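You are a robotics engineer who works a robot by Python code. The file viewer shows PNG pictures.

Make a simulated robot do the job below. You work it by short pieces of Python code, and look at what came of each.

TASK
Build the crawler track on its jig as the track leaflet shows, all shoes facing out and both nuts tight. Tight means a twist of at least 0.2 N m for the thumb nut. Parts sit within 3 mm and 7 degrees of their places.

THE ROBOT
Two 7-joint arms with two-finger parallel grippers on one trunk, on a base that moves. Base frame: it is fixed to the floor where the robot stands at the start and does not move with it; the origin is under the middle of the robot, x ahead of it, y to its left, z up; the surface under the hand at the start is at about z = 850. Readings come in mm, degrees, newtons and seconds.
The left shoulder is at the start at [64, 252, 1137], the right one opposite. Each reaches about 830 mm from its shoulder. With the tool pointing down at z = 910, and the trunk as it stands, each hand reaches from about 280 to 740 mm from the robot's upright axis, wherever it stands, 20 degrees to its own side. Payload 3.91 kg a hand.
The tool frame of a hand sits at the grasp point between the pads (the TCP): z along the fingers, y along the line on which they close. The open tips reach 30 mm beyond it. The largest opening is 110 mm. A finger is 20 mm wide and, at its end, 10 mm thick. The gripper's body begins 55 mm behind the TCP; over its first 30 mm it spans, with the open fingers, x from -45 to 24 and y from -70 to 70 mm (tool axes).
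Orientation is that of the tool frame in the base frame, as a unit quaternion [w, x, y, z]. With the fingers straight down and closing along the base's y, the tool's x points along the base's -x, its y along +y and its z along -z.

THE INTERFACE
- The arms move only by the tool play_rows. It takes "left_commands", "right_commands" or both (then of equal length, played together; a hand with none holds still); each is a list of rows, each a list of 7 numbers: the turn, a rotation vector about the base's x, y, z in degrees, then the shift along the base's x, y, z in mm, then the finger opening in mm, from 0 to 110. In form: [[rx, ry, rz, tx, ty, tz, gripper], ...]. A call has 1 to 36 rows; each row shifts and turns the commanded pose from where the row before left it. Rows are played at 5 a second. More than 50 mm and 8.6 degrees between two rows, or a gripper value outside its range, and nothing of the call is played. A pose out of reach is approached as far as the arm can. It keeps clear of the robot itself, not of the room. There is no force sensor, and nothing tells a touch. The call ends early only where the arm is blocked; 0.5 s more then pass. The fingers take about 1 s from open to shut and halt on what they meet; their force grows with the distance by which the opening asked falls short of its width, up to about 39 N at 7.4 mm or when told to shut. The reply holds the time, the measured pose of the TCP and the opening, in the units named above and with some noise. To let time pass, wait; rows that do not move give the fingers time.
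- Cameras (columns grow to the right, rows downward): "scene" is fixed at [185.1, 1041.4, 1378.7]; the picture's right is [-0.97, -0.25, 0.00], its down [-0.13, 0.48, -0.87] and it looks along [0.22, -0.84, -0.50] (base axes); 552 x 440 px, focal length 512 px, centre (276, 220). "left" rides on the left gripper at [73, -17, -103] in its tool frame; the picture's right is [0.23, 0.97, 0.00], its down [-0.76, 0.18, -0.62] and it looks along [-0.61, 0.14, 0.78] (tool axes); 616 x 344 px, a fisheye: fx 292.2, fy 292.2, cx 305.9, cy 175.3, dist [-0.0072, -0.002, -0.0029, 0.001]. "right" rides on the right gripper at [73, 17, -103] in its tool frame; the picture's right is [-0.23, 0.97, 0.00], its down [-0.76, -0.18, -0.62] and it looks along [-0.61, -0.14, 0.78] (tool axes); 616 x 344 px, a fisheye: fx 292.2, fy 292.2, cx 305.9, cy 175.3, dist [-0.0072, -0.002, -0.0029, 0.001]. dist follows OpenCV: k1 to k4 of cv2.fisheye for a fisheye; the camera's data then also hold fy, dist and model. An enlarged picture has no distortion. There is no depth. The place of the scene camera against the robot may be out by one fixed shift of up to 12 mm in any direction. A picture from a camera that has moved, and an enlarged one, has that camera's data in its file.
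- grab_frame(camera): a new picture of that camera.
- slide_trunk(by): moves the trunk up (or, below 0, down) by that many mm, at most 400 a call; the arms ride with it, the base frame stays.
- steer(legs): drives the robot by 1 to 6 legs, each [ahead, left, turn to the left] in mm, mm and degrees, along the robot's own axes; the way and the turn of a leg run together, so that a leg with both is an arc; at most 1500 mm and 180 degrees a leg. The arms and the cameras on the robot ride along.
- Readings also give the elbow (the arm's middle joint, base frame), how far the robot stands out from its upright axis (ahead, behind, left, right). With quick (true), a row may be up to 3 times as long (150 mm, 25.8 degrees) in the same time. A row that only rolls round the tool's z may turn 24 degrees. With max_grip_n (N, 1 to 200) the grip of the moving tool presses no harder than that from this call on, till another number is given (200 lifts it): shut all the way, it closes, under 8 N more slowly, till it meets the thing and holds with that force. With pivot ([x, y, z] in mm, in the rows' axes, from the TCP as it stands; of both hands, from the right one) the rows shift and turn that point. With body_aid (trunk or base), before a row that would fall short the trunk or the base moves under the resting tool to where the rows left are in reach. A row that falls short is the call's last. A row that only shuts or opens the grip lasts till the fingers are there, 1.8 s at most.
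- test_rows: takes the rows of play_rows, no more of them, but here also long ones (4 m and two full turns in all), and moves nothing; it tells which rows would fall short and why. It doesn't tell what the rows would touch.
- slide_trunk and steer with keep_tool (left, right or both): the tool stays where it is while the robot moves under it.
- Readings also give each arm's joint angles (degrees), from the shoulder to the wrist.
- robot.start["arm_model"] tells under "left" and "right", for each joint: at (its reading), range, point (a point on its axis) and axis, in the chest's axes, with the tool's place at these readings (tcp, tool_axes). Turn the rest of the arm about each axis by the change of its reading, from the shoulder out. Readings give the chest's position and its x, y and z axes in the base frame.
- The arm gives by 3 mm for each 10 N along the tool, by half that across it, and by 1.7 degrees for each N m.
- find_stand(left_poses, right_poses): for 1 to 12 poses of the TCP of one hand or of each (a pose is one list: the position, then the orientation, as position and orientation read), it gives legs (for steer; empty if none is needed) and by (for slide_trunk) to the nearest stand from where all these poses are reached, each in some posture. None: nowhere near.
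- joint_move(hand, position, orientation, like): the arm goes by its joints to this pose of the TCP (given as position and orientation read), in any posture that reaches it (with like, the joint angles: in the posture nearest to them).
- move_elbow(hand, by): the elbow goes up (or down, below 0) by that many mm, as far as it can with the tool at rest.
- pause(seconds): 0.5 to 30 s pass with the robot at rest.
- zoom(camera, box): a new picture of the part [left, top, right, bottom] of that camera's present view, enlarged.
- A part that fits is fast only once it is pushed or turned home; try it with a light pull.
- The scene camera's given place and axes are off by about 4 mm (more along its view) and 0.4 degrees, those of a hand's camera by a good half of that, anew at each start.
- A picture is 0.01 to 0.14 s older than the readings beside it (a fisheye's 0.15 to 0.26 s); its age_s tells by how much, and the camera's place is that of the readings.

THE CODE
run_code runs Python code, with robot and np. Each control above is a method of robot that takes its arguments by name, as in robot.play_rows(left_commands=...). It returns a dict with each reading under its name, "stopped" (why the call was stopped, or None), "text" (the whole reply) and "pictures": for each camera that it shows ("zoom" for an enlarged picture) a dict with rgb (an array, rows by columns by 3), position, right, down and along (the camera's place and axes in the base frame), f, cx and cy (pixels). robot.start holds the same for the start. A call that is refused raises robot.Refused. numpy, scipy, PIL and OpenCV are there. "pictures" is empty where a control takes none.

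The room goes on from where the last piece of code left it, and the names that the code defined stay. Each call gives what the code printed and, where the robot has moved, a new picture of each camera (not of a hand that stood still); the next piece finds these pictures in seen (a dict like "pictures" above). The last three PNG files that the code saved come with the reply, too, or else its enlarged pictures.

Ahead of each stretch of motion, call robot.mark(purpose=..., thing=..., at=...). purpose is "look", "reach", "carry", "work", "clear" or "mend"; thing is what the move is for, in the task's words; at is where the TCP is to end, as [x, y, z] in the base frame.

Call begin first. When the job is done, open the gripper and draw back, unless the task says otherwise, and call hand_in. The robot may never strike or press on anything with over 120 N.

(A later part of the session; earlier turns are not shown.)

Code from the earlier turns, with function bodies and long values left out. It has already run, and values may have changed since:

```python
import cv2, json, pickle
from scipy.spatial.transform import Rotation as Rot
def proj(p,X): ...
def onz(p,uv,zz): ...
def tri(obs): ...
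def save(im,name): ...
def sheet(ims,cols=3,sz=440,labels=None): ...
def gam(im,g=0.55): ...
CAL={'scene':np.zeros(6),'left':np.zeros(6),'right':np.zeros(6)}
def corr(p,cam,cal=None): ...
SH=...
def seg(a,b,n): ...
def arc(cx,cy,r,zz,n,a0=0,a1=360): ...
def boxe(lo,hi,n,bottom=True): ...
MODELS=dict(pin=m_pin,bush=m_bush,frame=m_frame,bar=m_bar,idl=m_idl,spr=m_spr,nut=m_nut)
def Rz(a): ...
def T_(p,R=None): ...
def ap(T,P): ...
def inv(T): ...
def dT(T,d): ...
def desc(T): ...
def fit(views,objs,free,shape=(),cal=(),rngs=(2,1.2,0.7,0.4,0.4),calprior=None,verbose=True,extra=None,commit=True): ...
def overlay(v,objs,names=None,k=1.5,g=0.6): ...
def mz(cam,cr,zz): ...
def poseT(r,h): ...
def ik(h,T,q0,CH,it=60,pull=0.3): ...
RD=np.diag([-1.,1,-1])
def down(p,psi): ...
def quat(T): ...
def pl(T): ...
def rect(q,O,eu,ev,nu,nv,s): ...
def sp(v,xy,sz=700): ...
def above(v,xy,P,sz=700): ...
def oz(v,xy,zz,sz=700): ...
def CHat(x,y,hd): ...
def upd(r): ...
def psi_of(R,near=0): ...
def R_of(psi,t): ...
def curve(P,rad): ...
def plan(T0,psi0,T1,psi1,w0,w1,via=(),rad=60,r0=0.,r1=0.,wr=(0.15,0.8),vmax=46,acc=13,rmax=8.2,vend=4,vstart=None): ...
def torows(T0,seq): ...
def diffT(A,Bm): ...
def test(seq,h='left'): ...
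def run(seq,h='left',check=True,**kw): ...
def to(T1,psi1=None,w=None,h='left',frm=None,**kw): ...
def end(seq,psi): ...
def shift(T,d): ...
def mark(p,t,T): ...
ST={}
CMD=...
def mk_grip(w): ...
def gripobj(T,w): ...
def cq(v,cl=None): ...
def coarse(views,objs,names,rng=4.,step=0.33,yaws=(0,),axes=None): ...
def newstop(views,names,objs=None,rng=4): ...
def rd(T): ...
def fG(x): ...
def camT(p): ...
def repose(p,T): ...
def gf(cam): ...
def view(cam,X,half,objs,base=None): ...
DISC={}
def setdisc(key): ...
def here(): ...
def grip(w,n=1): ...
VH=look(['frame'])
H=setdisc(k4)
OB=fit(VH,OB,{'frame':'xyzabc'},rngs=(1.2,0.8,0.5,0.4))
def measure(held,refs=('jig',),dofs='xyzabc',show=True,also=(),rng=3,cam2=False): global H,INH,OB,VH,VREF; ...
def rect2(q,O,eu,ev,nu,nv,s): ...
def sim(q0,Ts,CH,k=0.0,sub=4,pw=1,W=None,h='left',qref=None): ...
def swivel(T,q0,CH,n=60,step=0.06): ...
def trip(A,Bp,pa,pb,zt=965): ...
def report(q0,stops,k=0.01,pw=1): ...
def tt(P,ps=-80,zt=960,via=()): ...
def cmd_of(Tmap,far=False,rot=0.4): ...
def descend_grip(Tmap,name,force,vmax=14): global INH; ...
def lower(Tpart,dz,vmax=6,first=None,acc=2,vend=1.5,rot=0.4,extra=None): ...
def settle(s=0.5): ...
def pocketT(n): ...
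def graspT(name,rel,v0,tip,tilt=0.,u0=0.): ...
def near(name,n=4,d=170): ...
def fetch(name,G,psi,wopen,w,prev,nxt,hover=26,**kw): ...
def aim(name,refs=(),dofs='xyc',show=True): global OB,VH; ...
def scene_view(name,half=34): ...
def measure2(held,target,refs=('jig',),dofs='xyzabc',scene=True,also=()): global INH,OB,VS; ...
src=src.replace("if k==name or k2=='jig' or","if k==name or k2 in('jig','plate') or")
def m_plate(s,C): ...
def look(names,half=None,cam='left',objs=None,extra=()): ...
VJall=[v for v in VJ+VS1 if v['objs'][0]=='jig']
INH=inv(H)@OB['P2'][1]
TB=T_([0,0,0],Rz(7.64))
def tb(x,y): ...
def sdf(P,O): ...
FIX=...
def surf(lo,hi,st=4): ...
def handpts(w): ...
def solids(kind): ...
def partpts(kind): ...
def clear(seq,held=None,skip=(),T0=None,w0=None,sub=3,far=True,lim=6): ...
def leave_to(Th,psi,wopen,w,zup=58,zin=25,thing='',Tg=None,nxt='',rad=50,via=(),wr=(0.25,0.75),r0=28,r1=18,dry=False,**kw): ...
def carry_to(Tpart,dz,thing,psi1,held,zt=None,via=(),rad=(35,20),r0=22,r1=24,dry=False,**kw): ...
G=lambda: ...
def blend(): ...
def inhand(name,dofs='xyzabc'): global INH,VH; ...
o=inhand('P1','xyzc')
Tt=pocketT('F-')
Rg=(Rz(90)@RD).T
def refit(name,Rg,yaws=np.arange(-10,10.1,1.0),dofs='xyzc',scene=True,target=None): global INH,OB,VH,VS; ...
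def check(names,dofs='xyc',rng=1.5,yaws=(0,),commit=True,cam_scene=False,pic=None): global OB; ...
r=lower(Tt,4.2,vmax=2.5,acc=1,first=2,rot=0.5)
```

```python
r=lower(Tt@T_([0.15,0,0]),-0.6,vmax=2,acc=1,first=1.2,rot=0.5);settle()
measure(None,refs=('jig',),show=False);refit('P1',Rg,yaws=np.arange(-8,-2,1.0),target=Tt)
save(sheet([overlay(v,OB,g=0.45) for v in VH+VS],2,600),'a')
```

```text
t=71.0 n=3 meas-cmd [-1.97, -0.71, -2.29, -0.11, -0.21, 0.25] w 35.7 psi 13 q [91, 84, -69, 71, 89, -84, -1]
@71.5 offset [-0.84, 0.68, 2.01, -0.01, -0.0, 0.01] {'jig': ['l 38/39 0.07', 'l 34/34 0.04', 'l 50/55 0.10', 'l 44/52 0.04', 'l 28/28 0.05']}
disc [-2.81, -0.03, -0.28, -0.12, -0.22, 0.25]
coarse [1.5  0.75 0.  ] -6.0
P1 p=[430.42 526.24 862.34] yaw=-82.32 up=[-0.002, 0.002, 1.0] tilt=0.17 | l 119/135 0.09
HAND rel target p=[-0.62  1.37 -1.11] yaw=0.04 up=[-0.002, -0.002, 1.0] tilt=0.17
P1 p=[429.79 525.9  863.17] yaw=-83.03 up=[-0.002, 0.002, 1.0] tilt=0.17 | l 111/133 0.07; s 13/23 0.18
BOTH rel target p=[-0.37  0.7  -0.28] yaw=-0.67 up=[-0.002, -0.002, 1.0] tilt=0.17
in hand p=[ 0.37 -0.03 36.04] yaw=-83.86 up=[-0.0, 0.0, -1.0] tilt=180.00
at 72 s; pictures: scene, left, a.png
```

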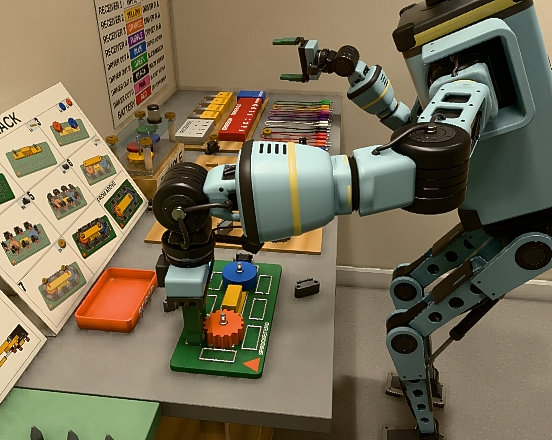

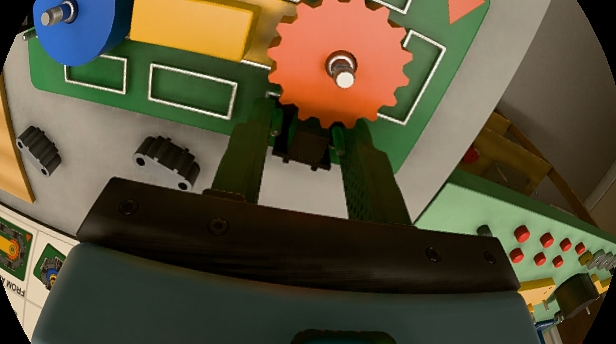

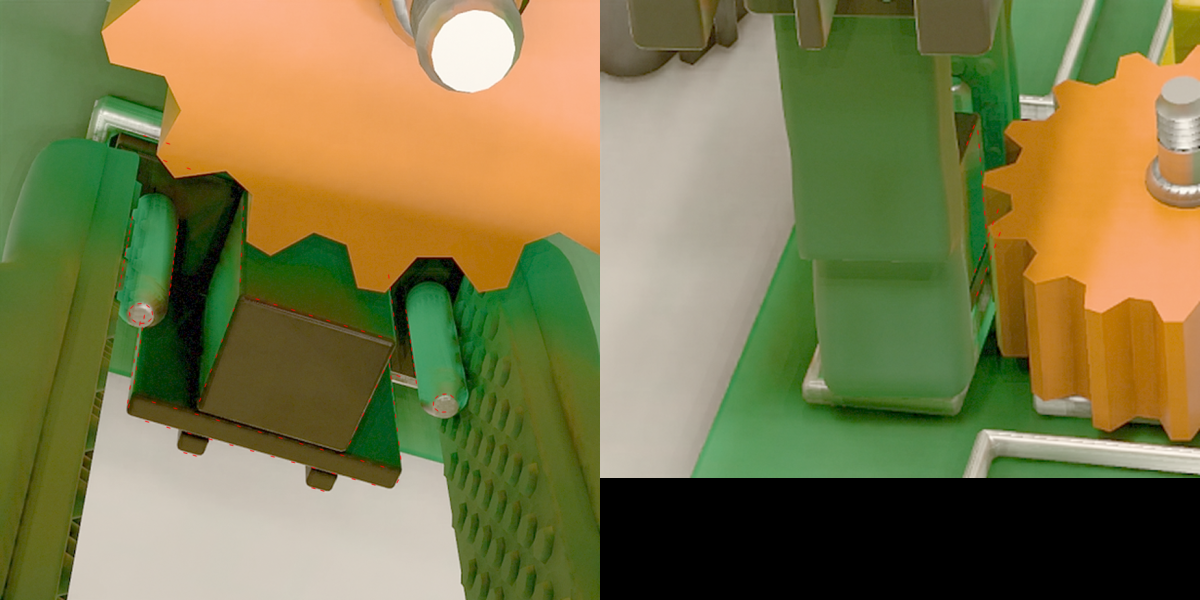

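```python
for dz,tl in ((0,0),(1.5,-5),(1.5,5),(0.5,-2)):
    o=dict(OB);o['P1']=('pin',Tt@T_([-0.3,0.2,dz],Rot.from_euler('x',tl,degrees=True).as_matrix()))
    o=coarse(VH,o,['P1'],2,0.25);o=fit(VH,o,{'P1':'xyzabc'},rngs=(1,0.7,0.5,0.35,0.3),verbose=False);print(desc(inv(Tt)@o['P1'][1]),fit.info)
save(overlay(VH[0],o,['P1','jig'],k=2,g=0.4),'a')
```

```text
p=[-0.26  0.14 -0.21] yaw=-0.90 up=[-0.005, 0.023, 1.0] tilt=1.33 {'P1': ['l 115/123 0.05']}
p=[-0.12 -0.47 -0.35] yaw=-0.86 up=[-0.014, 0.061, 0.998] tilt=3.57 {'P1': ['l 119/123 0.07']}
p=[-0.3   0.18 -0.27] yaw=-0.89 up=[-0.004, 0.022, 1.0] tilt=1.28 {'P1': ['l 115/132 0.06']}
p=[-0.28  0.14 -0.2 ] yaw=-0.96 up=[-0.004, 0.022, 1.0] tilt=1.27 {'P1': ['l 114/123 0.05']}
at 72 s; pictures: a.png
```

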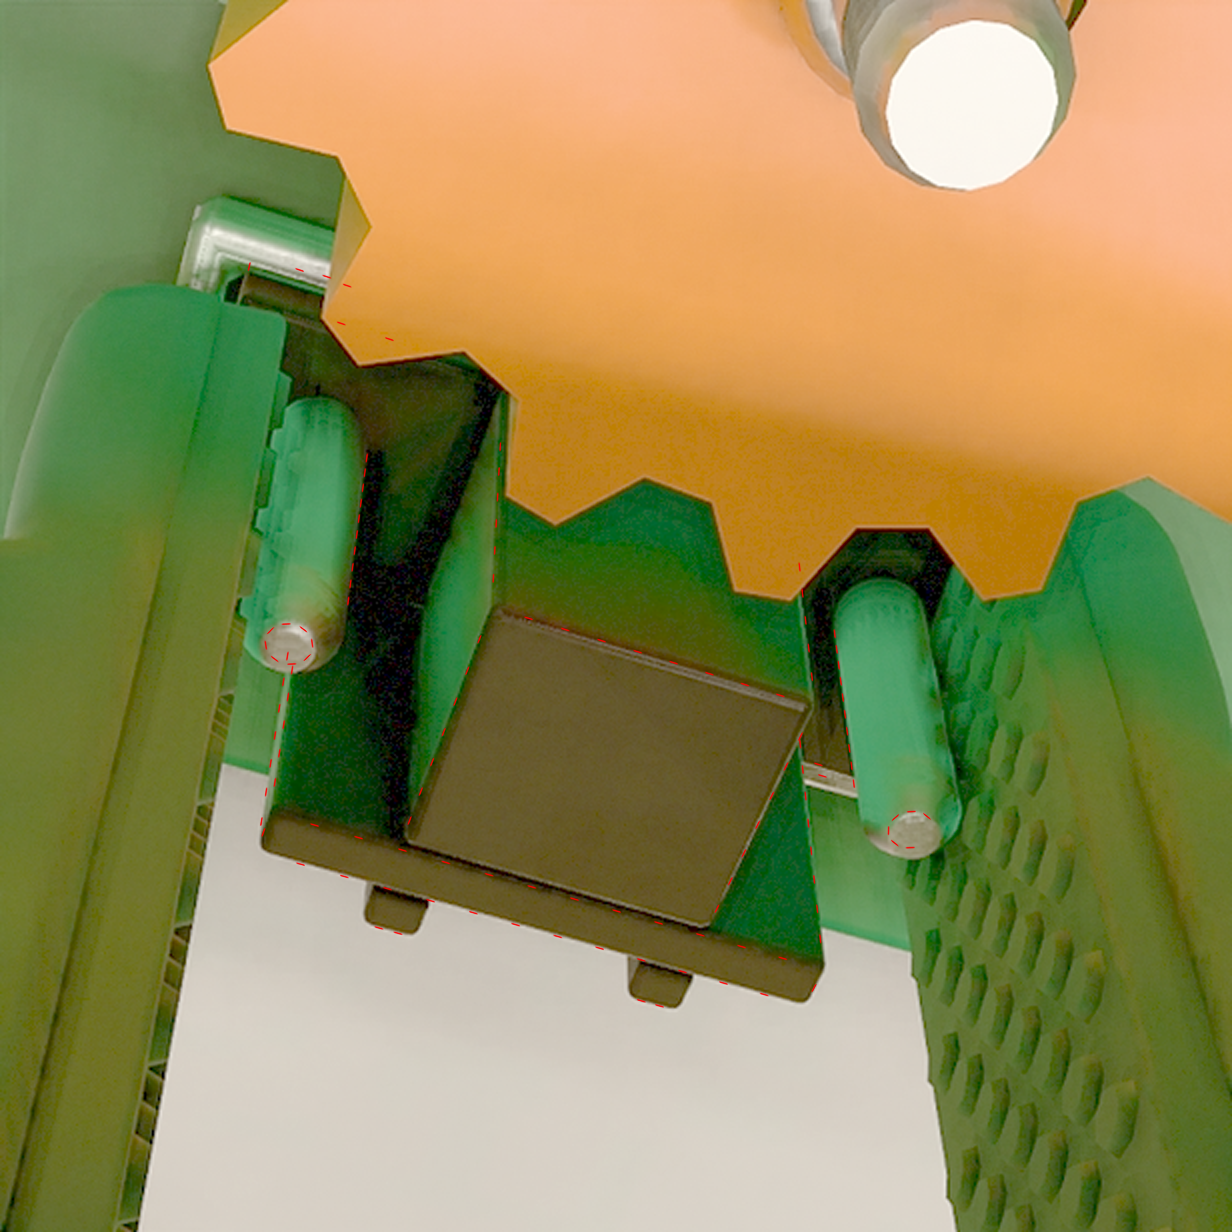

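```python
OB['P1']=('pin',Tt@T_([-0.25,0.1,-0.2],Rz(-0.7)))
DISC['avg']=np.array([-2.8,-0.1,0.1,0,0,0])
G=lambda:graspT('P5',-90,1.5,8)
fetch('P5',G,-60,47,50,'pin link','pin link')
aim('P5',('bar','P4'))
def scheck(names,pic='b',dofs='xyzc'):
    global OB
    vv=[]
    for k in names:
        v=scene_view(k);o=fit([v],OB,{k:'xyc'},rngs=(1,0.7,0.5,0.35),verbose=False);vv.append(v)
        print(k,'scene: in jig',desc(inv(OB['jig'][1])@o[k][1]),'| change',diffT(o[k][1],OB[k][1]).round(2),fit.info.get(k))
    save(sheet([overlay(v,OB) for v in vv],min(4,len(vv)),400),pic)
scheck(['P1','P2'])
```

```text
clearance (mm,row of 16): {'hand-P1': (5.0, 1), 'hand-spr': (5.3, 2)}
t=72.1 n=1 meas-cmd [-1.97, -0.71, -2.29, -0.11, -0.21, 0.25] w 46.7 psi 13 q [91, 84, -69, 71, 89, -84, -1]
t=75.8 n=16 meas-cmd [0.46, -0.27, -1.45, -0.35, 0.07, 0.06] w 50.0 psi -60 q [104, 36, -75, 94, 80, -98, -5]
@75.8 offset [-1.17, 0.86, 1.06, 0.0, 0.0, 0.0] {'P5': ['l 202/211 0.08'], 'P4': ['l 4/5 0.14']}
disc [-0.71, 0.6, -0.39, -0.35, 0.07, 0.06]
P5 p=[556.45  30.74 859.05] yaw=30.09 up=[0.0, 0.0, 1.0] tilt=0.00 | l 203/211 0.07
moved by [-0.03  0.07  0.    0.    0.    0.4 ]
P1 scene: in jig p=[-64.07  38.58  -0.2 ] yaw=-0.85 up=[0.0, 0.0, 1.0] tilt=0.00 | change [-0.15 -0.2   0.    0.    0.   -0.15] ['s 134/178 0.11']
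P2 scene: in jig p=[102.37   0.31  -0.2 ] yaw=-90.14 up=[0.0, 0.0, 1.0] tilt=0.00 | change [-0.05  0.13  0.    0.    0.   -0.14] ['s 86/102 0.08']
at 76 s; pictures: scene, left, a.png, b.png
```

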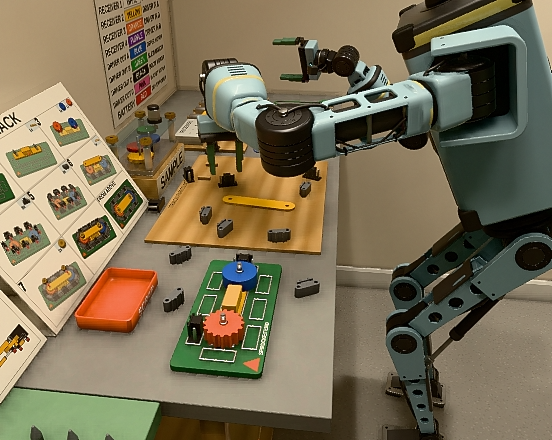

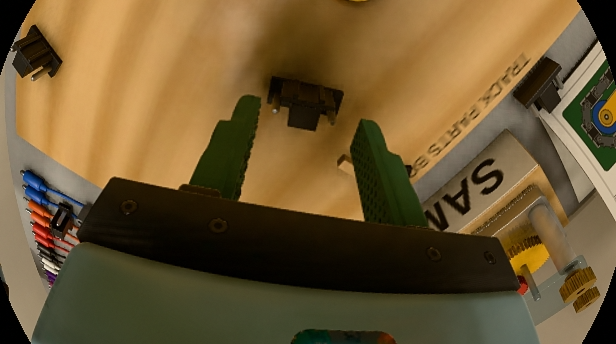

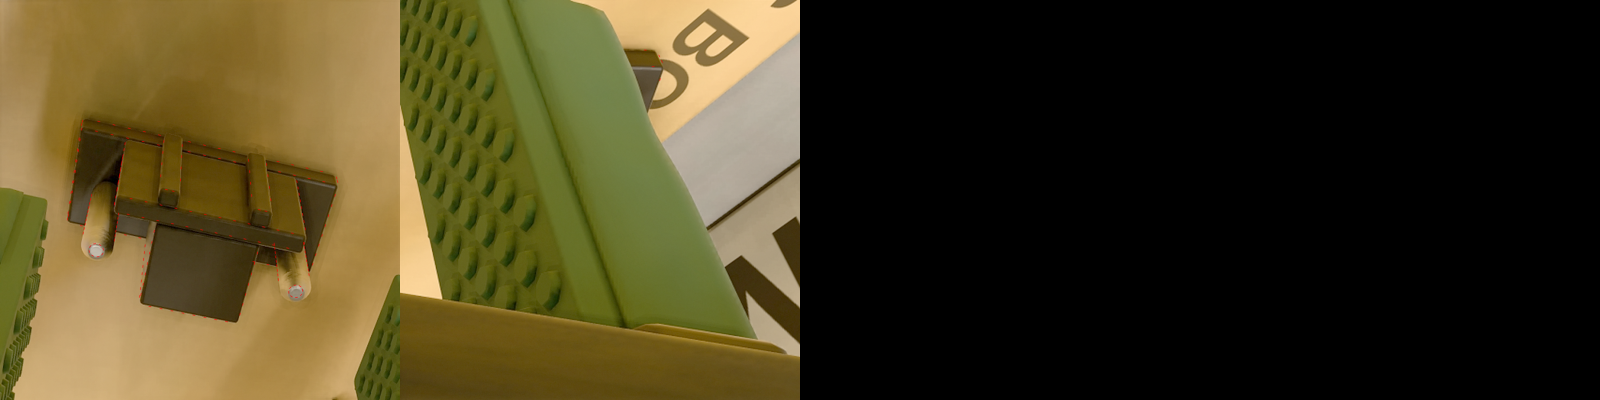

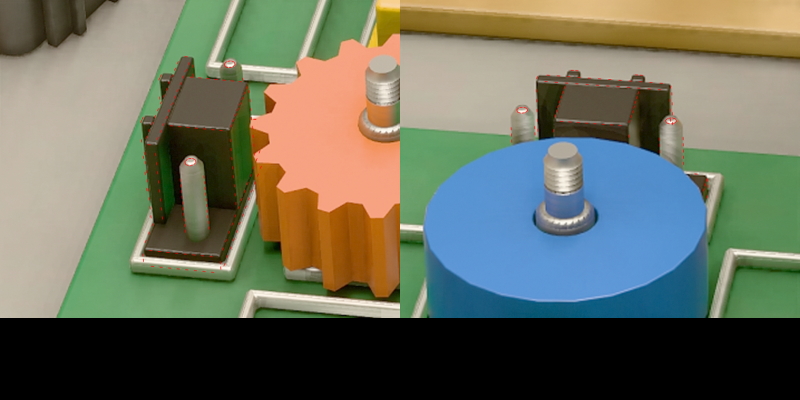

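```python
def tagv(v): v['tool']=ST['left'].copy();v['stop']=VREF[0]['stop'];return v
va=tagv(view('left',[722,85,945],70,[]));vb=view('scene',[725,60,945],85,[]);vc=view('scene',[745,-60,945],70,[])
def drawfix(v,name,k=1.3):
    q=cq(v);im=cv2.resize(gam(v['pic']['rgb'],0.6),None,fx=k,fy=k,interpolation=cv2.INTER_CUBIC);T,O=FIX[name]
    for o in O:
        E=boxe(o[1],o[2],(30,30,10)) if o[0]=='b' else [arc(o[1],o[2],o[3],o[5],30)]
        for P,_ in E:
            for u in proj(q,ap(T,P))*k:
                if abs(u).max()<5000: cv2.circle(im,(int(u[0]),int(u[1])),1,(255,0,0),-1)
    return im
save(sheet([drawfix(v,'sample') for v in (va,vb,vc)],2,800),'a')
```

```text
at 76 s; pictures: a.png
```

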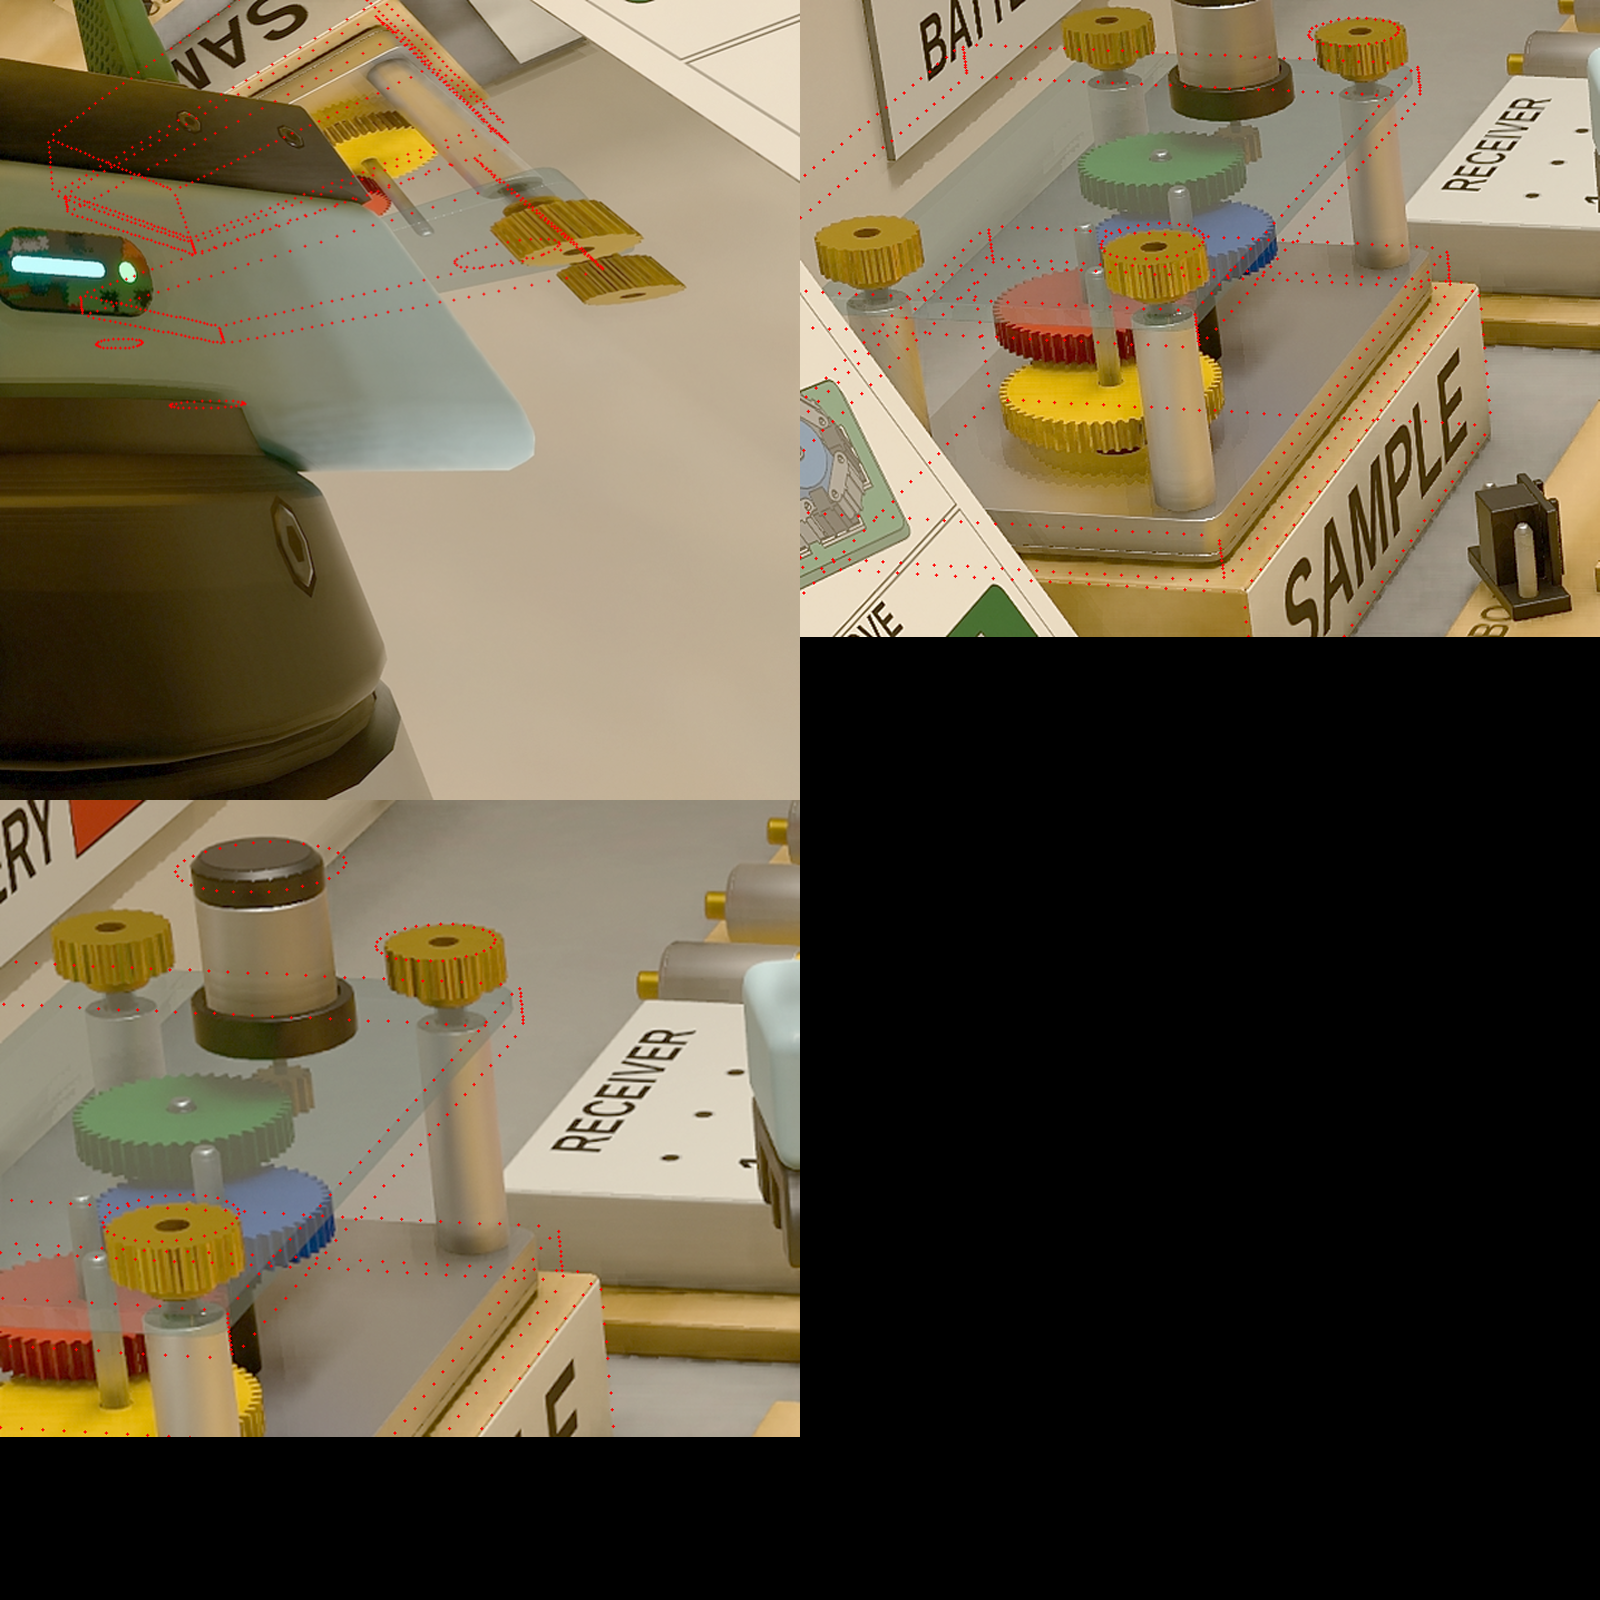

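```python
def sq(v,xy,sz=800):
    h,w=v['pic']['rgb'].shape[:2];return (cq(v),(np.array(xy,float)%sz)*max(h,w)/sz)
for nm,a_,b_ in (('nut1',(580,250),(1154,246)),('nut2',(631,296),(866,233)),('postbase',(392,72),(1185,500))):
    X,res=tri([sq(va,a_),sq(vb,b_)]);print(nm,X,tb(*X[:2]),res)
X=tri([sq(va,(580,250)),sq(vb,(1154,246))])[0];X2=onz(*sq(vc,(441,941)),X[2])[0];print('right nut',X2,tb(*X2[:2]))
DISC['d'][2]=0.5*DISC['d'][2]
r=descend_grip(G(),'P5',26)
o=inhand('P5','xyzc')
Tt=pocketT('E-');Rg=(Rz(-90)@RD).T
r=carry_to(Tt@T_([0,0.6,0]),6,'pin link',-82,'P5');settle()
measure(None,refs=('jig',),show=False);refit('P5',Rg,target=Tt)
save(sheet([overlay(v,OB,['jig','P5'],g=0.45) for v in VH+VS],2,600),'a')
```

```text
nut1 [710.02 108.7  985.43] [718.17  13.34] [0.38 0.38]
nut2 [786.13 118.11 985.18] [794.85  12.54] [0.04 0.04]
postbase [710.47 109.12 916.14] [718.67  13.69] [0.51 0.51]
right nut [734.55 -66.1  985.43] [ 719.24 -163.17]
t=77.8 n=5 meas-cmd [-1.11, -0.84, -1.34, 0.07, 0.17, 0.09] w 35.8 psi -60 q [101, 36, -76, 94, 77, -96, -4]
in hand p=[-2.2  -0.07 37.59] yaw=90.19 up=[-0.0, -0.0, -1.0] tilt=180.00 | change [-0.7  -0.07 -0.41 -0.    0.    0.19] {'P5': ['l 138/155 0.08']}
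clearance (mm,row of 17): {'part-spr': (2.6, 17)}
t=81.8 n=18 meas-cmd [-1.49, -2.14, -3.04, 0.1, -0.24, 0.44] w 35.8 psi -82 q [86, 90, -67, 71, 93, -82, -101]
@82.3 offset [1.86, -0.1, 0.31, -0.0, -0.0, 0.0] {'jig': ['l 16/25 0.11', 'l 11/14 0.08', 'l 11/15 0.04', 'l 3/8 0.29']}
disc [0.47, -2.34, -2.73, 0.1, -0.24, 0.44]
coarse [0. 0. 0.] -1.0
P5 p=[389.07 556.96 866.44] yaw=7.86 up=[-0.004, -0.002, 1.0] tilt=0.26 | l 158/161 0.07
HAND rel target p=[ 3.12 -2.03  2.98] yaw=0.22 up=[-0.004, -0.001, 1.0] tilt=0.26
P5 p=[388.89 557.38 867.53] yaw=8.04 up=[-0.004, -0.002, 1.0] tilt=0.26 | l 150/159 0.08; s 83/151 0.15
BOTH rel target p=[ 3.   -1.59  4.08] yaw=0.39 up=[-0.004, -0.001, 1.0] tilt=0.26
in hand p=[-1.78 -0.18 36.68] yaw=90.24 up=[-0.0, 0.0, -1.0] tilt=180.00
at 82 s; pictures: scene, left, a.png
```

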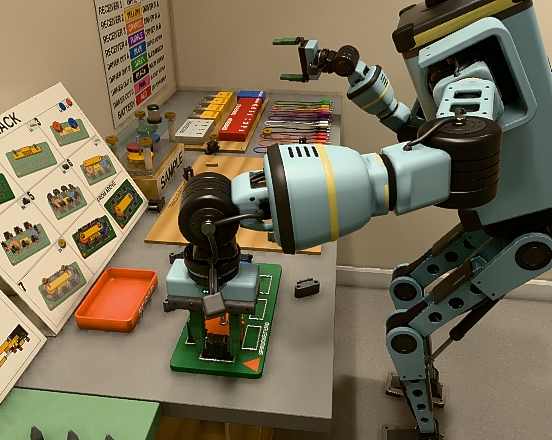

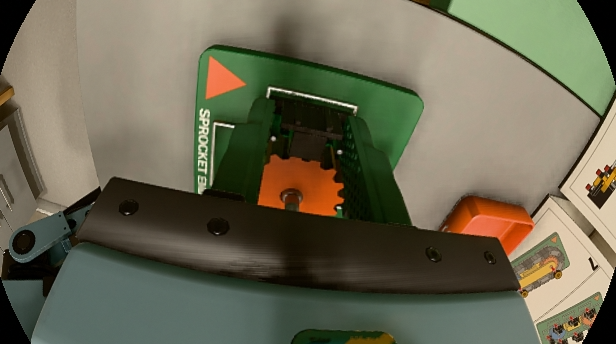

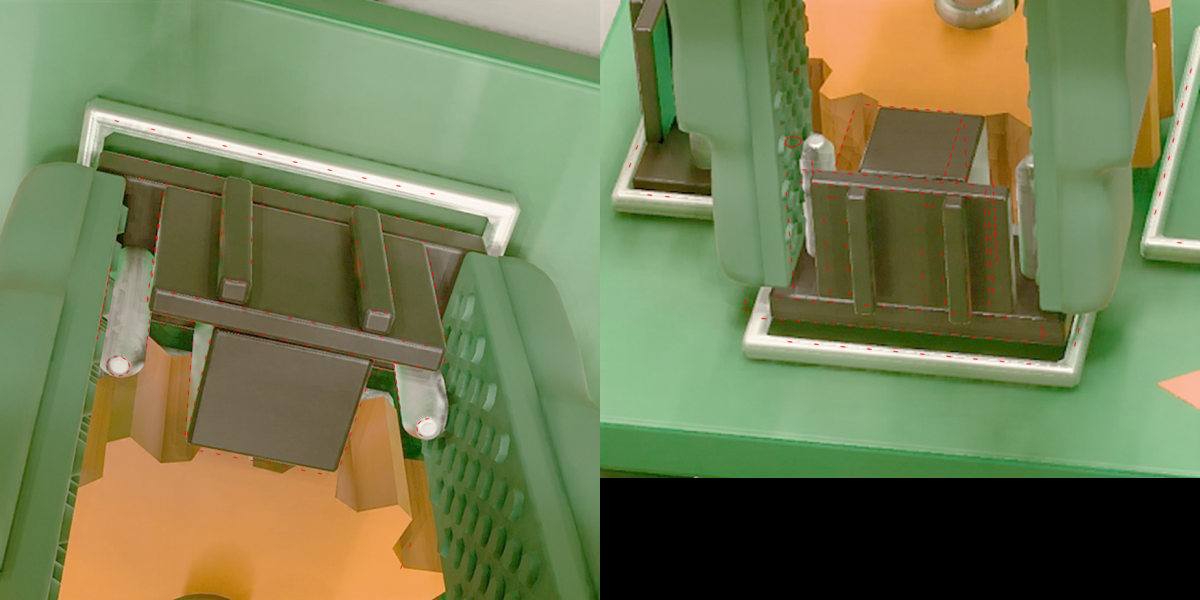

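```python
FIX['sample']=(TB,[('b',[699,-186,851],[815,35,903]),('b',[706,-178,898],[808,28,917]),('b',[706,-178,962],[808,28,973]),('c',718.4,13.4,13,900,986),('c',719.2,-163.2,13,900,986),('c',748,-140,16,950,1012)])
J=OB['jig'][1]
tv=np.array([ap(inv(J),mz('left',cr,863.4)) for cr in ((48,605),(33,639),(71,636))]);print(tv)
for i in range(3): SH['tu%d'%i],SH['tv%d'%i]=tv[i,:2]
SH['t_z']=-0.2
def m_tri(s,C):
    P=[[s['tu%d'%i],s['tv%d'%i],s['t_z']] for i in range(3)]
    return [seg(P[i],P[(i+1)%3],14) for i in range(3)],[]
MODELS['tri']=m_tri
def m_plate(s,C):
    U,V=s['j_U'],s['j_V'];E=[]
    for g in (-1,1):
        E.append(seg([-U+9,g*V,s['j_z']],[U-9,g*V,s['j_z']],60));E.append(seg([g*U,-V+9,s['j_z']],[g*U,V-9,s['j_z']],28))
    return E,[]
MODELS['plate']=m_plate
vt=[v for v in VJall if v['cam']!='right'][:]
for v in vt: v['objs']=['jig','tri']
o=fit(vt,{'jig':OB['jig'],'tri':('tri',J)},{},shape=['tu0','tv0','tu1','tv1','tu2','tv2','t_z'],rngs=(1.5,1,0.5));print(fit.info['tri'])
OB['tri']=('tri',J)
src=src.replace("k2 in('jig','plate')","k2 in('jig','plate','tri')")
keep=dict(SH);km=dict(MODELS);exec(src);SH.update(keep);MODELS.update(km)
PRI=np.array([-1.55,0.2,1.4,0,0,0])
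def refviews(extra=()):
    out=look(['jig'])
    for v in out: v['objs']=['jig','tri']
    b=gf('left');X=ap(OB['jig'][1],[-112,-45,0]);uv=proj(corr(b,'left'),X)[0]
    if 20<uv[0]<600 and -10<uv[1]<190:
        v=view('left',X,28,['jig','tri'],b)
        if v: v['occ']={'g':gripobj(ST['left'],ST['w'])};v['tool']=ST['left'].copy();v['t']=ST['r']['t'];out.append(v)
    return out+look(list(extra))
def stopfit(extra=(),rng=2.2):
    global VREF,H
    VREF=refviews(extra);key='@%.1f'%ST['r']['t']
    for v in VREF: v['stop']=key
    CAL[key]=PRI.copy();coarse(VREF,OB,['jig','tri',*extra],rng);CAL[key][:3]-=coarse.d
    fit(VREF,OB,{},cal=[key],calprior={key:PRI},rngs=(1.2,0.8,0.5),verbose=False);H=setdisc(key)
    print(key,'offset',CAL[key].round(2).tolist(),'disc',DISC['d'].round(2).tolist(),fit.info);return key
def hang(name,Rg,target,extra=(),yaws=np.arange(-8,8.1,1.0),dofs='xyzc',scene=True,pic='a',rng=1.5):
    global OB,INH,VH,VS,H
    OB[name]=(OB[name][0],dT(ST['left'],PRI)@INH);key=stopfit(extra)
    OB[name]=(OB[name][0],H@T_(INH[:3,3],Rg if Rg is not None else INH[:3,:3]));VH=look([name])
    for v in VH: v['stop']=key
    OB=coarse(VH,OB,[name],rng,0.25,yaws=yaws)
    OB=fit(VH,OB,{name:dofs},rngs=(0.7,0.5,0.35,0.3),verbose=False);print('HAND rel target',desc(inv(target)@OB[name][1]),fit.info)
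    VS=[scene_view(name)]
    if scene:
        OB=fit(VH+VS+VREF,OB,{name:dofs},cal=[key],calprior={key:PRI},rngs=(0.8,0.5,0.35),verbose=False);H=setdisc(key)
        print('BOTH rel target',desc(inv(target)@OB[name][1]),fit.info[name],'offset',CAL[key][:3].round(2))
    INH=inv(H)@OB[name][1];print('in hand',desc(INH))
    if pic: save(sheet([overlay(v,OB,['jig','tri',name,*extra],g=0.5) for v in (VH+VS+VREF[::-1])[:3]],3,520),pic)
_solids=solids
def solids(kind): return [('b',[0,0,-9],[1,1,-8])] if kind=='tri' else _solids(kind)
hang('P5',Rg,Tt,extra=('spr',))
```

```text
[[-112.38  -35.55   -0.05]
 [-124.93  -56.05   -0.05]
 [-100.29  -57.42   -0.05]]
{'tu0': -113.0, 'tv0': -36.03, 'tu1': -125.99, 'tv1': -58.08, 'tu2': -99.9, 'tv2': -58.09, 't_z': -0.26}
['s 42/42 0.07', 's 11/11 0.05', 'l 42/42 0.07', 'l 42/42 0.01']
@82.3 offset [-1.94, 0.1, 1.56, 0.0, 0.0, 0.0] disc [-3.33, -2.14, -1.49, 0.1, -0.24, 0.44] {'jig': ['l 20/20 0.13', 'l 8/9 0.20', 'l 13/13 0.19', 'l 12/12 0.08', 'l 4/4 0.06'], 'tri': ['l 42/42 0.03', 'l 42/42 0.02', 'l 31/31 0.03', 'l 42/42 0.03'], 'spr': ['l 21/31 0.18']}
HAND rel target p=[-0.6  -1.35  4.18] yaw=0.23 up=[-0.004, -0.001, 1.0] tilt=0.26 {'P5': ['l 150/154 0.06']}
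BOTH rel target p=[-0.55 -1.24  4.4 ] yaw=0.18 up=[-0.004, -0.001, 1.0] tilt=0.26 ['l 147/155 0.06', 's 135/152 0.09'] offset [-1.91  0.19  1.73]
in hand p=[-2.22 -0.04 37.77] yaw=90.45 up=[0.0, -0.0, -1.0] tilt=180.00
at 82 s; pictures: a.png
```

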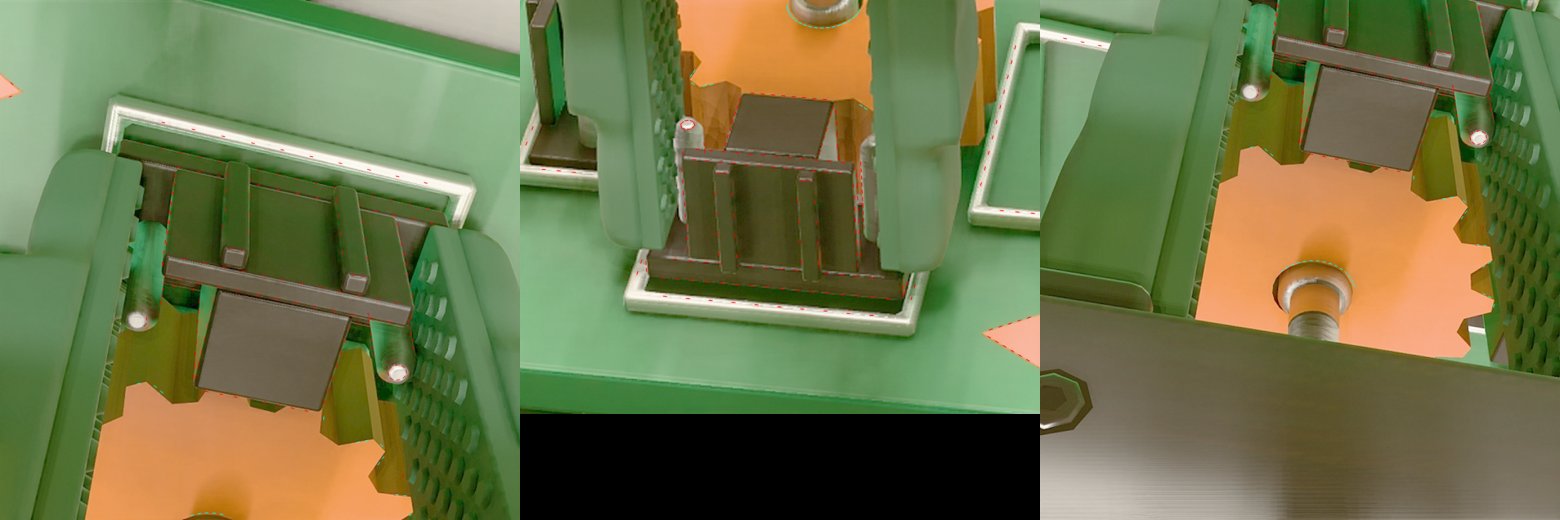

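```python
r=lower(Tt,-0.3,vmax=2,acc=1,first=0.8,rot=0.5);settle()
hang('P5',Rg,Tt,extra=('spr',))
```

```text
t=83.1 n=3 meas-cmd [-0.74, -3.41, -0.14, 0.15, -0.36, 0.4] w 35.8 psi -82 q [86, 90, -67, 70, 93, -82, -102]
@83.6 offset [-0.4, -0.54, 1.98, -0.0, 0.0, 0.01] disc [-3.04, -1.75, -0.05, -0.02, -0.36, 0.41] {'jig': ['l 10/16 0.17', 'l 9/9 0.15', 'l 4/4 0.11'], 'tri': ['l 42/42 0.02', 'l 33/33 0.03', 'l 42/42 0.01'], 'spr': ['l 17/25 0.16']}
HAND rel target p=[0.47 0.01 0.67] yaw=0.41 up=[-0.004, 0.002, 1.0] tilt=0.25 {'P5': ['l 151/151 0.06']}
BOTH rel target p=[0.47 0.22 1.12] yaw=0.35 up=[-0.004, 0.002, 1.0] tilt=0.25 ['l 144/151 0.07', 's 120/152 0.07'] offset [-0.38 -0.47  2.14]
in hand p=[-2.27 -0.06 37.77] yaw=90.30 up=[0.0, 0.0, -1.0] tilt=180.00
at 84 s; pictures: scene, left, a.png
```

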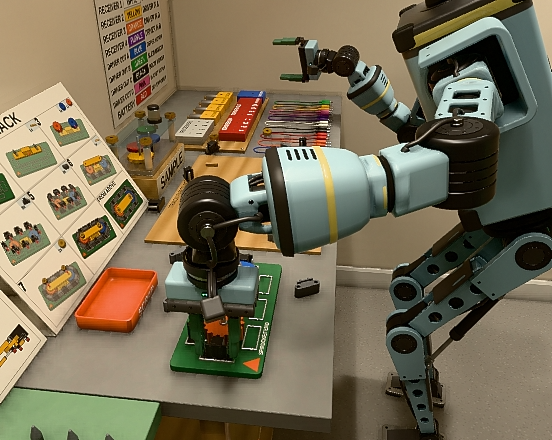

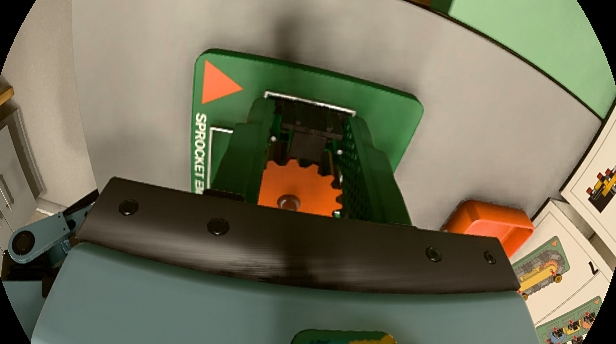

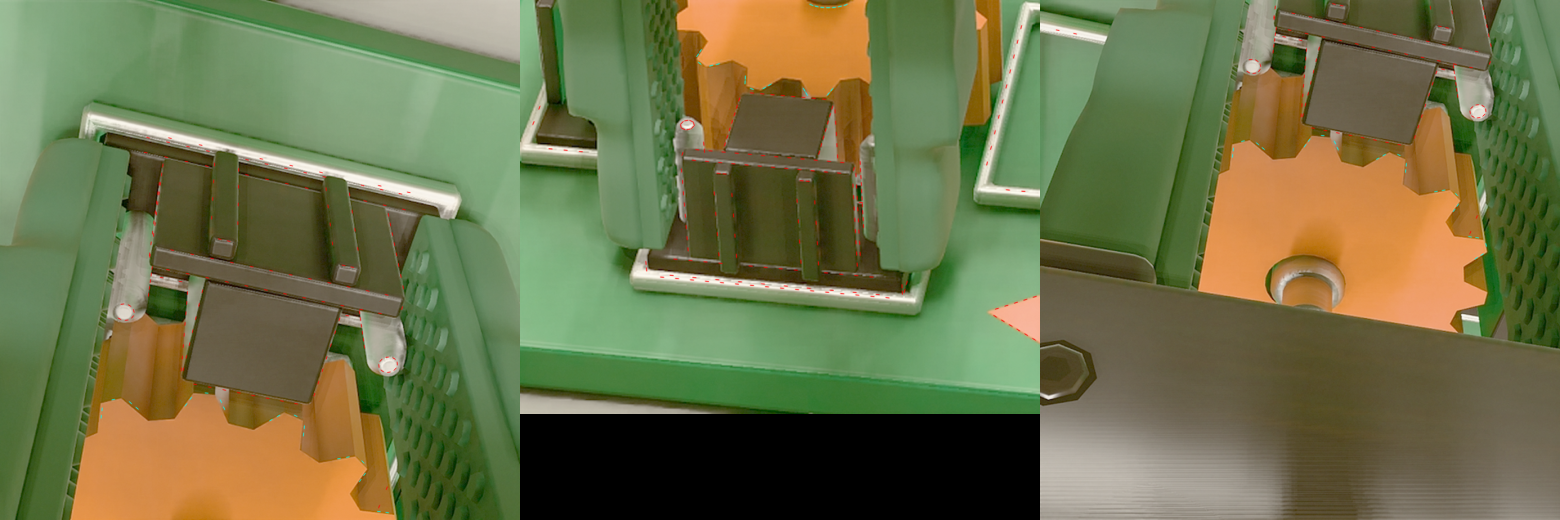

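```python
def touch(Tpart,dz=-0.3):
    Tc=cmd_of(shift(Tpart@inv(INH),[0,0,dz]),rot=1.0);return run([(Tc,CMD['w_left'])],check=False)
touch(Tt@T_([0.2,0.1,0],Rz(0.3)),-0.1)
OB['P5']=('pin',Tt@T_([0.2,0.1,-0.2],Rz(0.3)))
DISC['avg']=np.array([-2.8,-0.8,0.,0,0,0])
G=lambda:graspT('P6',0,3.25,8)
fetch('P6',G,-15,47,34,'pin link','pin link')
aim('P6',('B6',))
scheck(['P5','P1','spr'])
```

```text
t=84.0 n=1 meas-cmd [-0.84, -2.02, -1.42, -0.29, 0.02, 0.04] w 35.8 psi -82 q [86, 90, -67, 70, 93, -83, -103]
clearance (mm,row of 18): {'hand-P5': (4.7, 1)}
t=84.6 n=1 meas-cmd [-2.14, -1.42, -1.92, 0.19, 0.22, 0.04] w 46.9 psi -82 q [86, 90, -67, 70, 92, -83, -102]
t=88.6 n=18 meas-cmd [-2.69, -2.62, -1.88, 0.13, 0.1, 0.13] w 33.5 psi -15 q [104, 32, -82, 129, 82, -98, 80]
@88.6 offset [-0.53, -0.2, 2.88, 0.0, -0.0, -0.0] {'P6': ['l 178/204 0.08'], 'B6': ['l 119/165 0.16']}
disc [-3.21, -2.82, 1.0, 0.13, 0.1, 0.13]
P6 p=[372.61 -59.68 859.08] yaw=-15.30 up=[0.0, 0.0, 1.0] tilt=0.00 | l 184/204 0.06
moved by [-0.02  0.04  0.    0.    0.    0.12]
P5 scene: in jig p=[-102.82    0.33   -0.2 ] yaw=90.16 up=[0.0, 0.0, 1.0] tilt=0.00 | change [ 0.11  0.14  0.    0.    0.   -0.14] ['s 155/208 0.08']
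P1 scene: in jig p=[-64.07  38.58  -0.2 ] yaw=-0.85 up=[0.0, 0.0, 1.0] tilt=0.00 | change [-0.15 -0.2   0.    0.    0.   -0.15] ['s 136/178 0.11']
spr scene: in jig p=[-64.16  -0.22   4.73] yaw=74.97 up=[0.005, -0.003, 1.0] tilt=0.32 | change [-0.04 -0.44  0.    0.    0.    0.18] ['s 104/104 0.06']
at 89 s; pictures: scene, left, a.png, b.png
```

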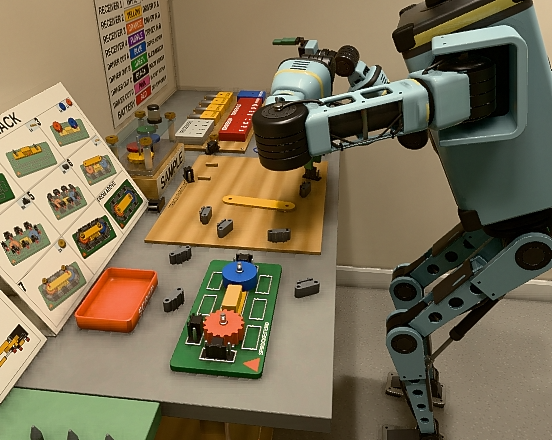

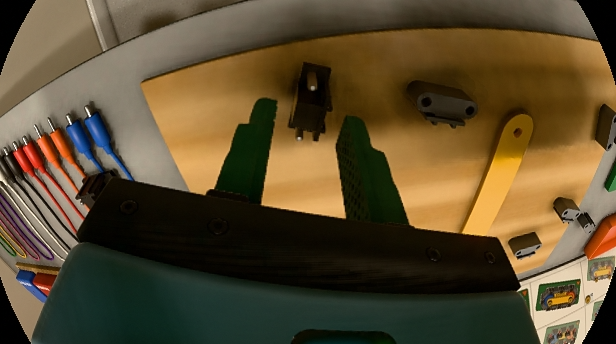

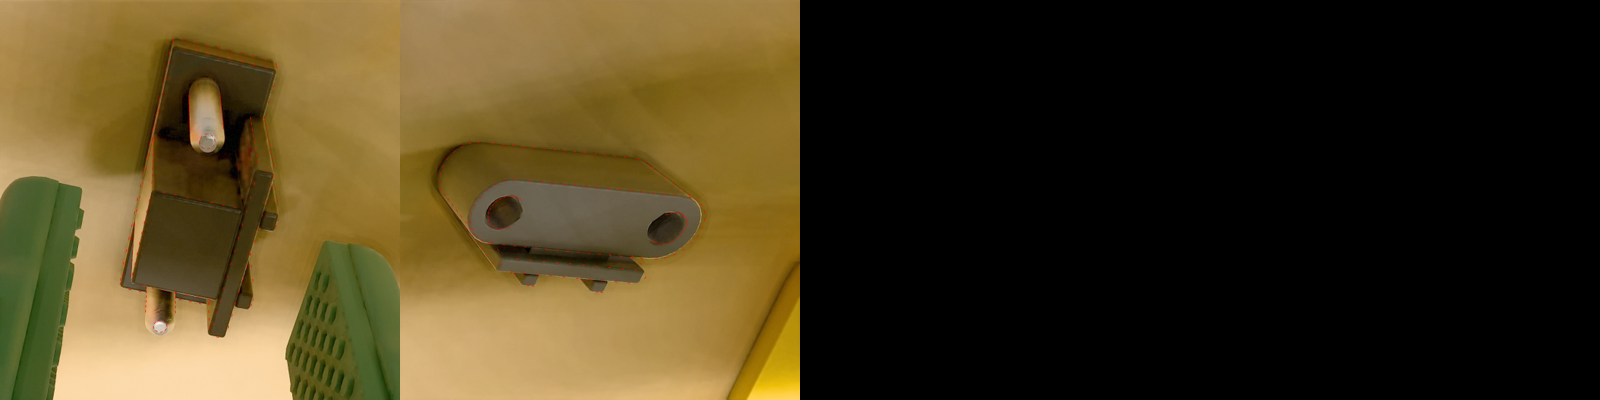

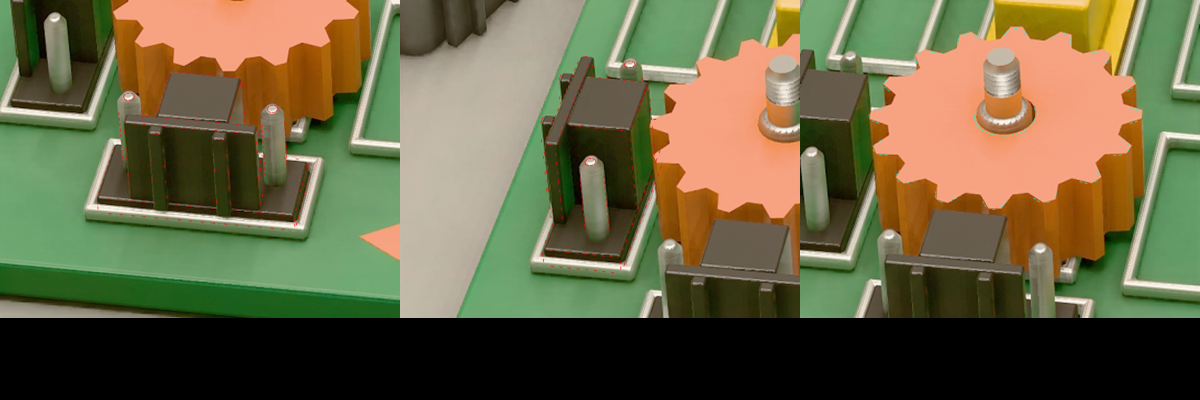

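```python
DISC['d']=DISC['d']*np.array([1,.8,.4,1,1,1])
r=descend_grip(G(),'P6',26)
o=inhand('P6','xyzc')
Tt=pocketT('F0');Rg=(Rz(0)@RD).T
r=carry_to(Tt,6.5,'pin link',-82,'P6');settle()
hang('P6',Rg,Tt,yaws=(-1,0,1))
```

```text
t=90.7 n=5 meas-cmd [-0.78, -0.81, -3.28, 0.17, 0.02, 0.06] w 18.3 psi -15 q [102, 33, -85, 128, 78, -95, 79]
in hand p=[-0.72 -3.34 36.83] yaw=179.90 up=[-0.0, 0.0, -1.0] tilt=180.00 | change [-0.72 -0.09 -1.17  0.    0.   -0.1 ] {'P6': ['l 121/128 0.07']}
clearance (mm,row of 16): {}
t=94.5 n=17 meas-cmd [-0.37, -1.16, -1.39, 0.24, 0.1, 0.17] w 18.2 psi -82 q [93, 85, -71, 84, 88, -85, -84]
@95.0 offset [-2.74, 1.7, 0.26, 0.01, -0.0, -0.01] disc [-3.01, 0.24, -0.83, 0.24, 0.09, 0.15] {'jig': ['l 80/84 0.09', 'l 20/21 0.11', 'l 34/42 0.12', 'l 56/57 0.08']}
HAND rel target p=[-1.37 -0.11  5.74] yaw=0.21 up=[0.004, 0.001, 1.0] tilt=0.26 {'P6': ['l 125/128 0.05']}
BOTH rel target p=[-1.65 -0.24  6.54] yaw=0.02 up=[0.004, 0.001, 1.0] tilt=0.26 ['l 123/128 0.07', 's 108/115 0.08'] offset [-2.72  1.71  0.32]
in hand p=[-0.29 -3.49 36.03] yaw=-179.97 up=[-0.0, -0.0, -1.0] tilt=180.00
at 95 s; pictures: scene, left, a.png
```

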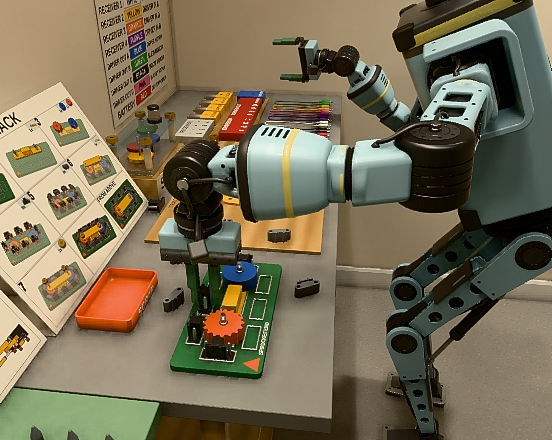

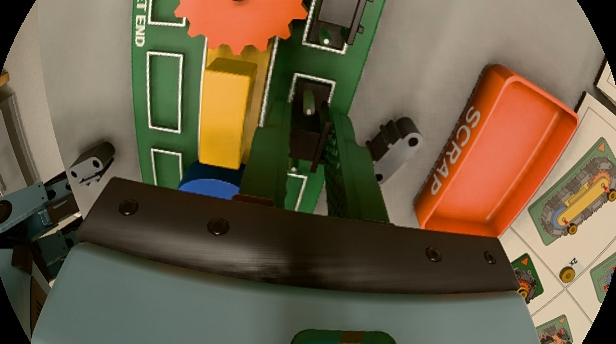

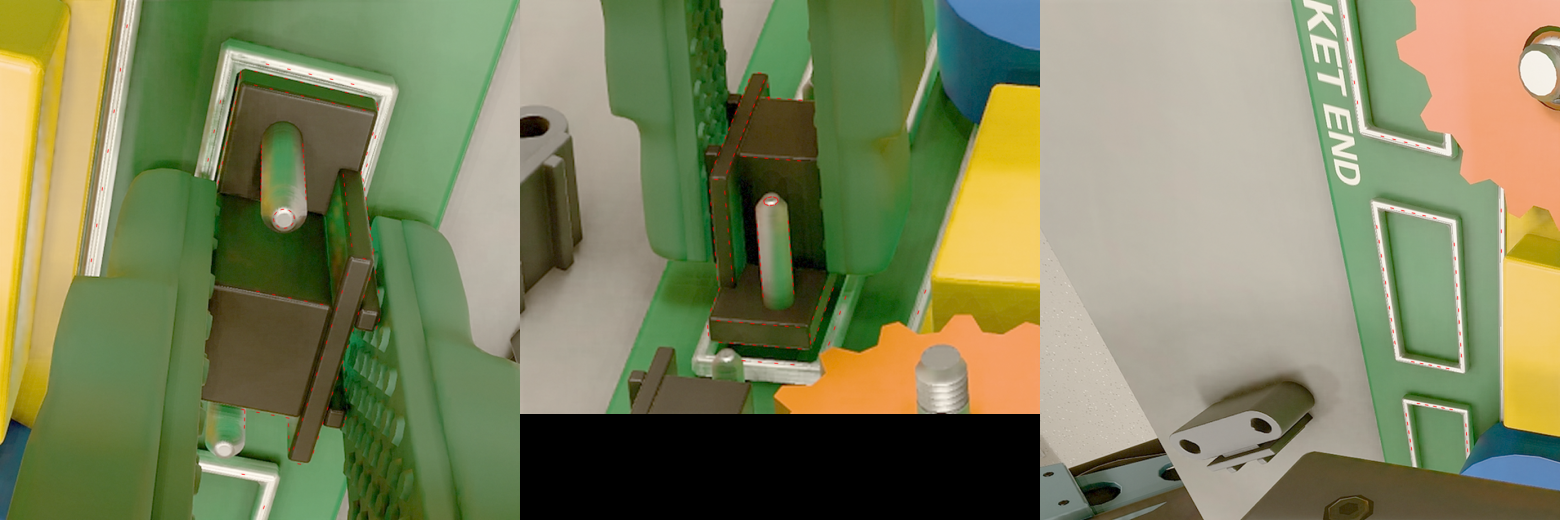

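```python
r=lower(Tt,-0.5,vmax=2.2,acc=1,first=1.5,rot=0.5);settle()
hang('P6',Rg,Tt,yaws=(-1,0,1))
```

```text
t=96.1 n=4 meas-cmd [-2.26, -1.51, -1.75, -0.04, 0.04, 0.11] w 18.2 psi -82 q [92, 85, -71, 84, 89, -84, -84]
@96.6 offset [-0.62, 1.33, 1.26, 0.0, -0.0, -0.02] disc [-2.88, -0.18, -0.39, -0.03, 0.04, 0.09] {'jig': ['l 65/78 0.08', 'l 14/23 0.19', 'l 26/38 0.15', 'l 53/53 0.08']}
HAND rel target p=[ 0.7   0.15 -0.32] yaw=0.14 up=[-0.003, 0.0, 1.0] tilt=0.16 {'P6': ['l 127/127 0.05']}
BOTH rel target p=[ 0.61  0.03 -0.13] yaw=0.01 up=[-0.003, 0.0, 1.0] tilt=0.16 ['l 118/125 0.05', 's 99/113 0.07'] offset [-0.66  1.3   1.19]
in hand p=[-0.34 -3.45 35.97] yaw=-179.96 up=[-0.0, 0.0, -1.0] tilt=180.00
at 97 s; pictures: scene, left, a.png
```

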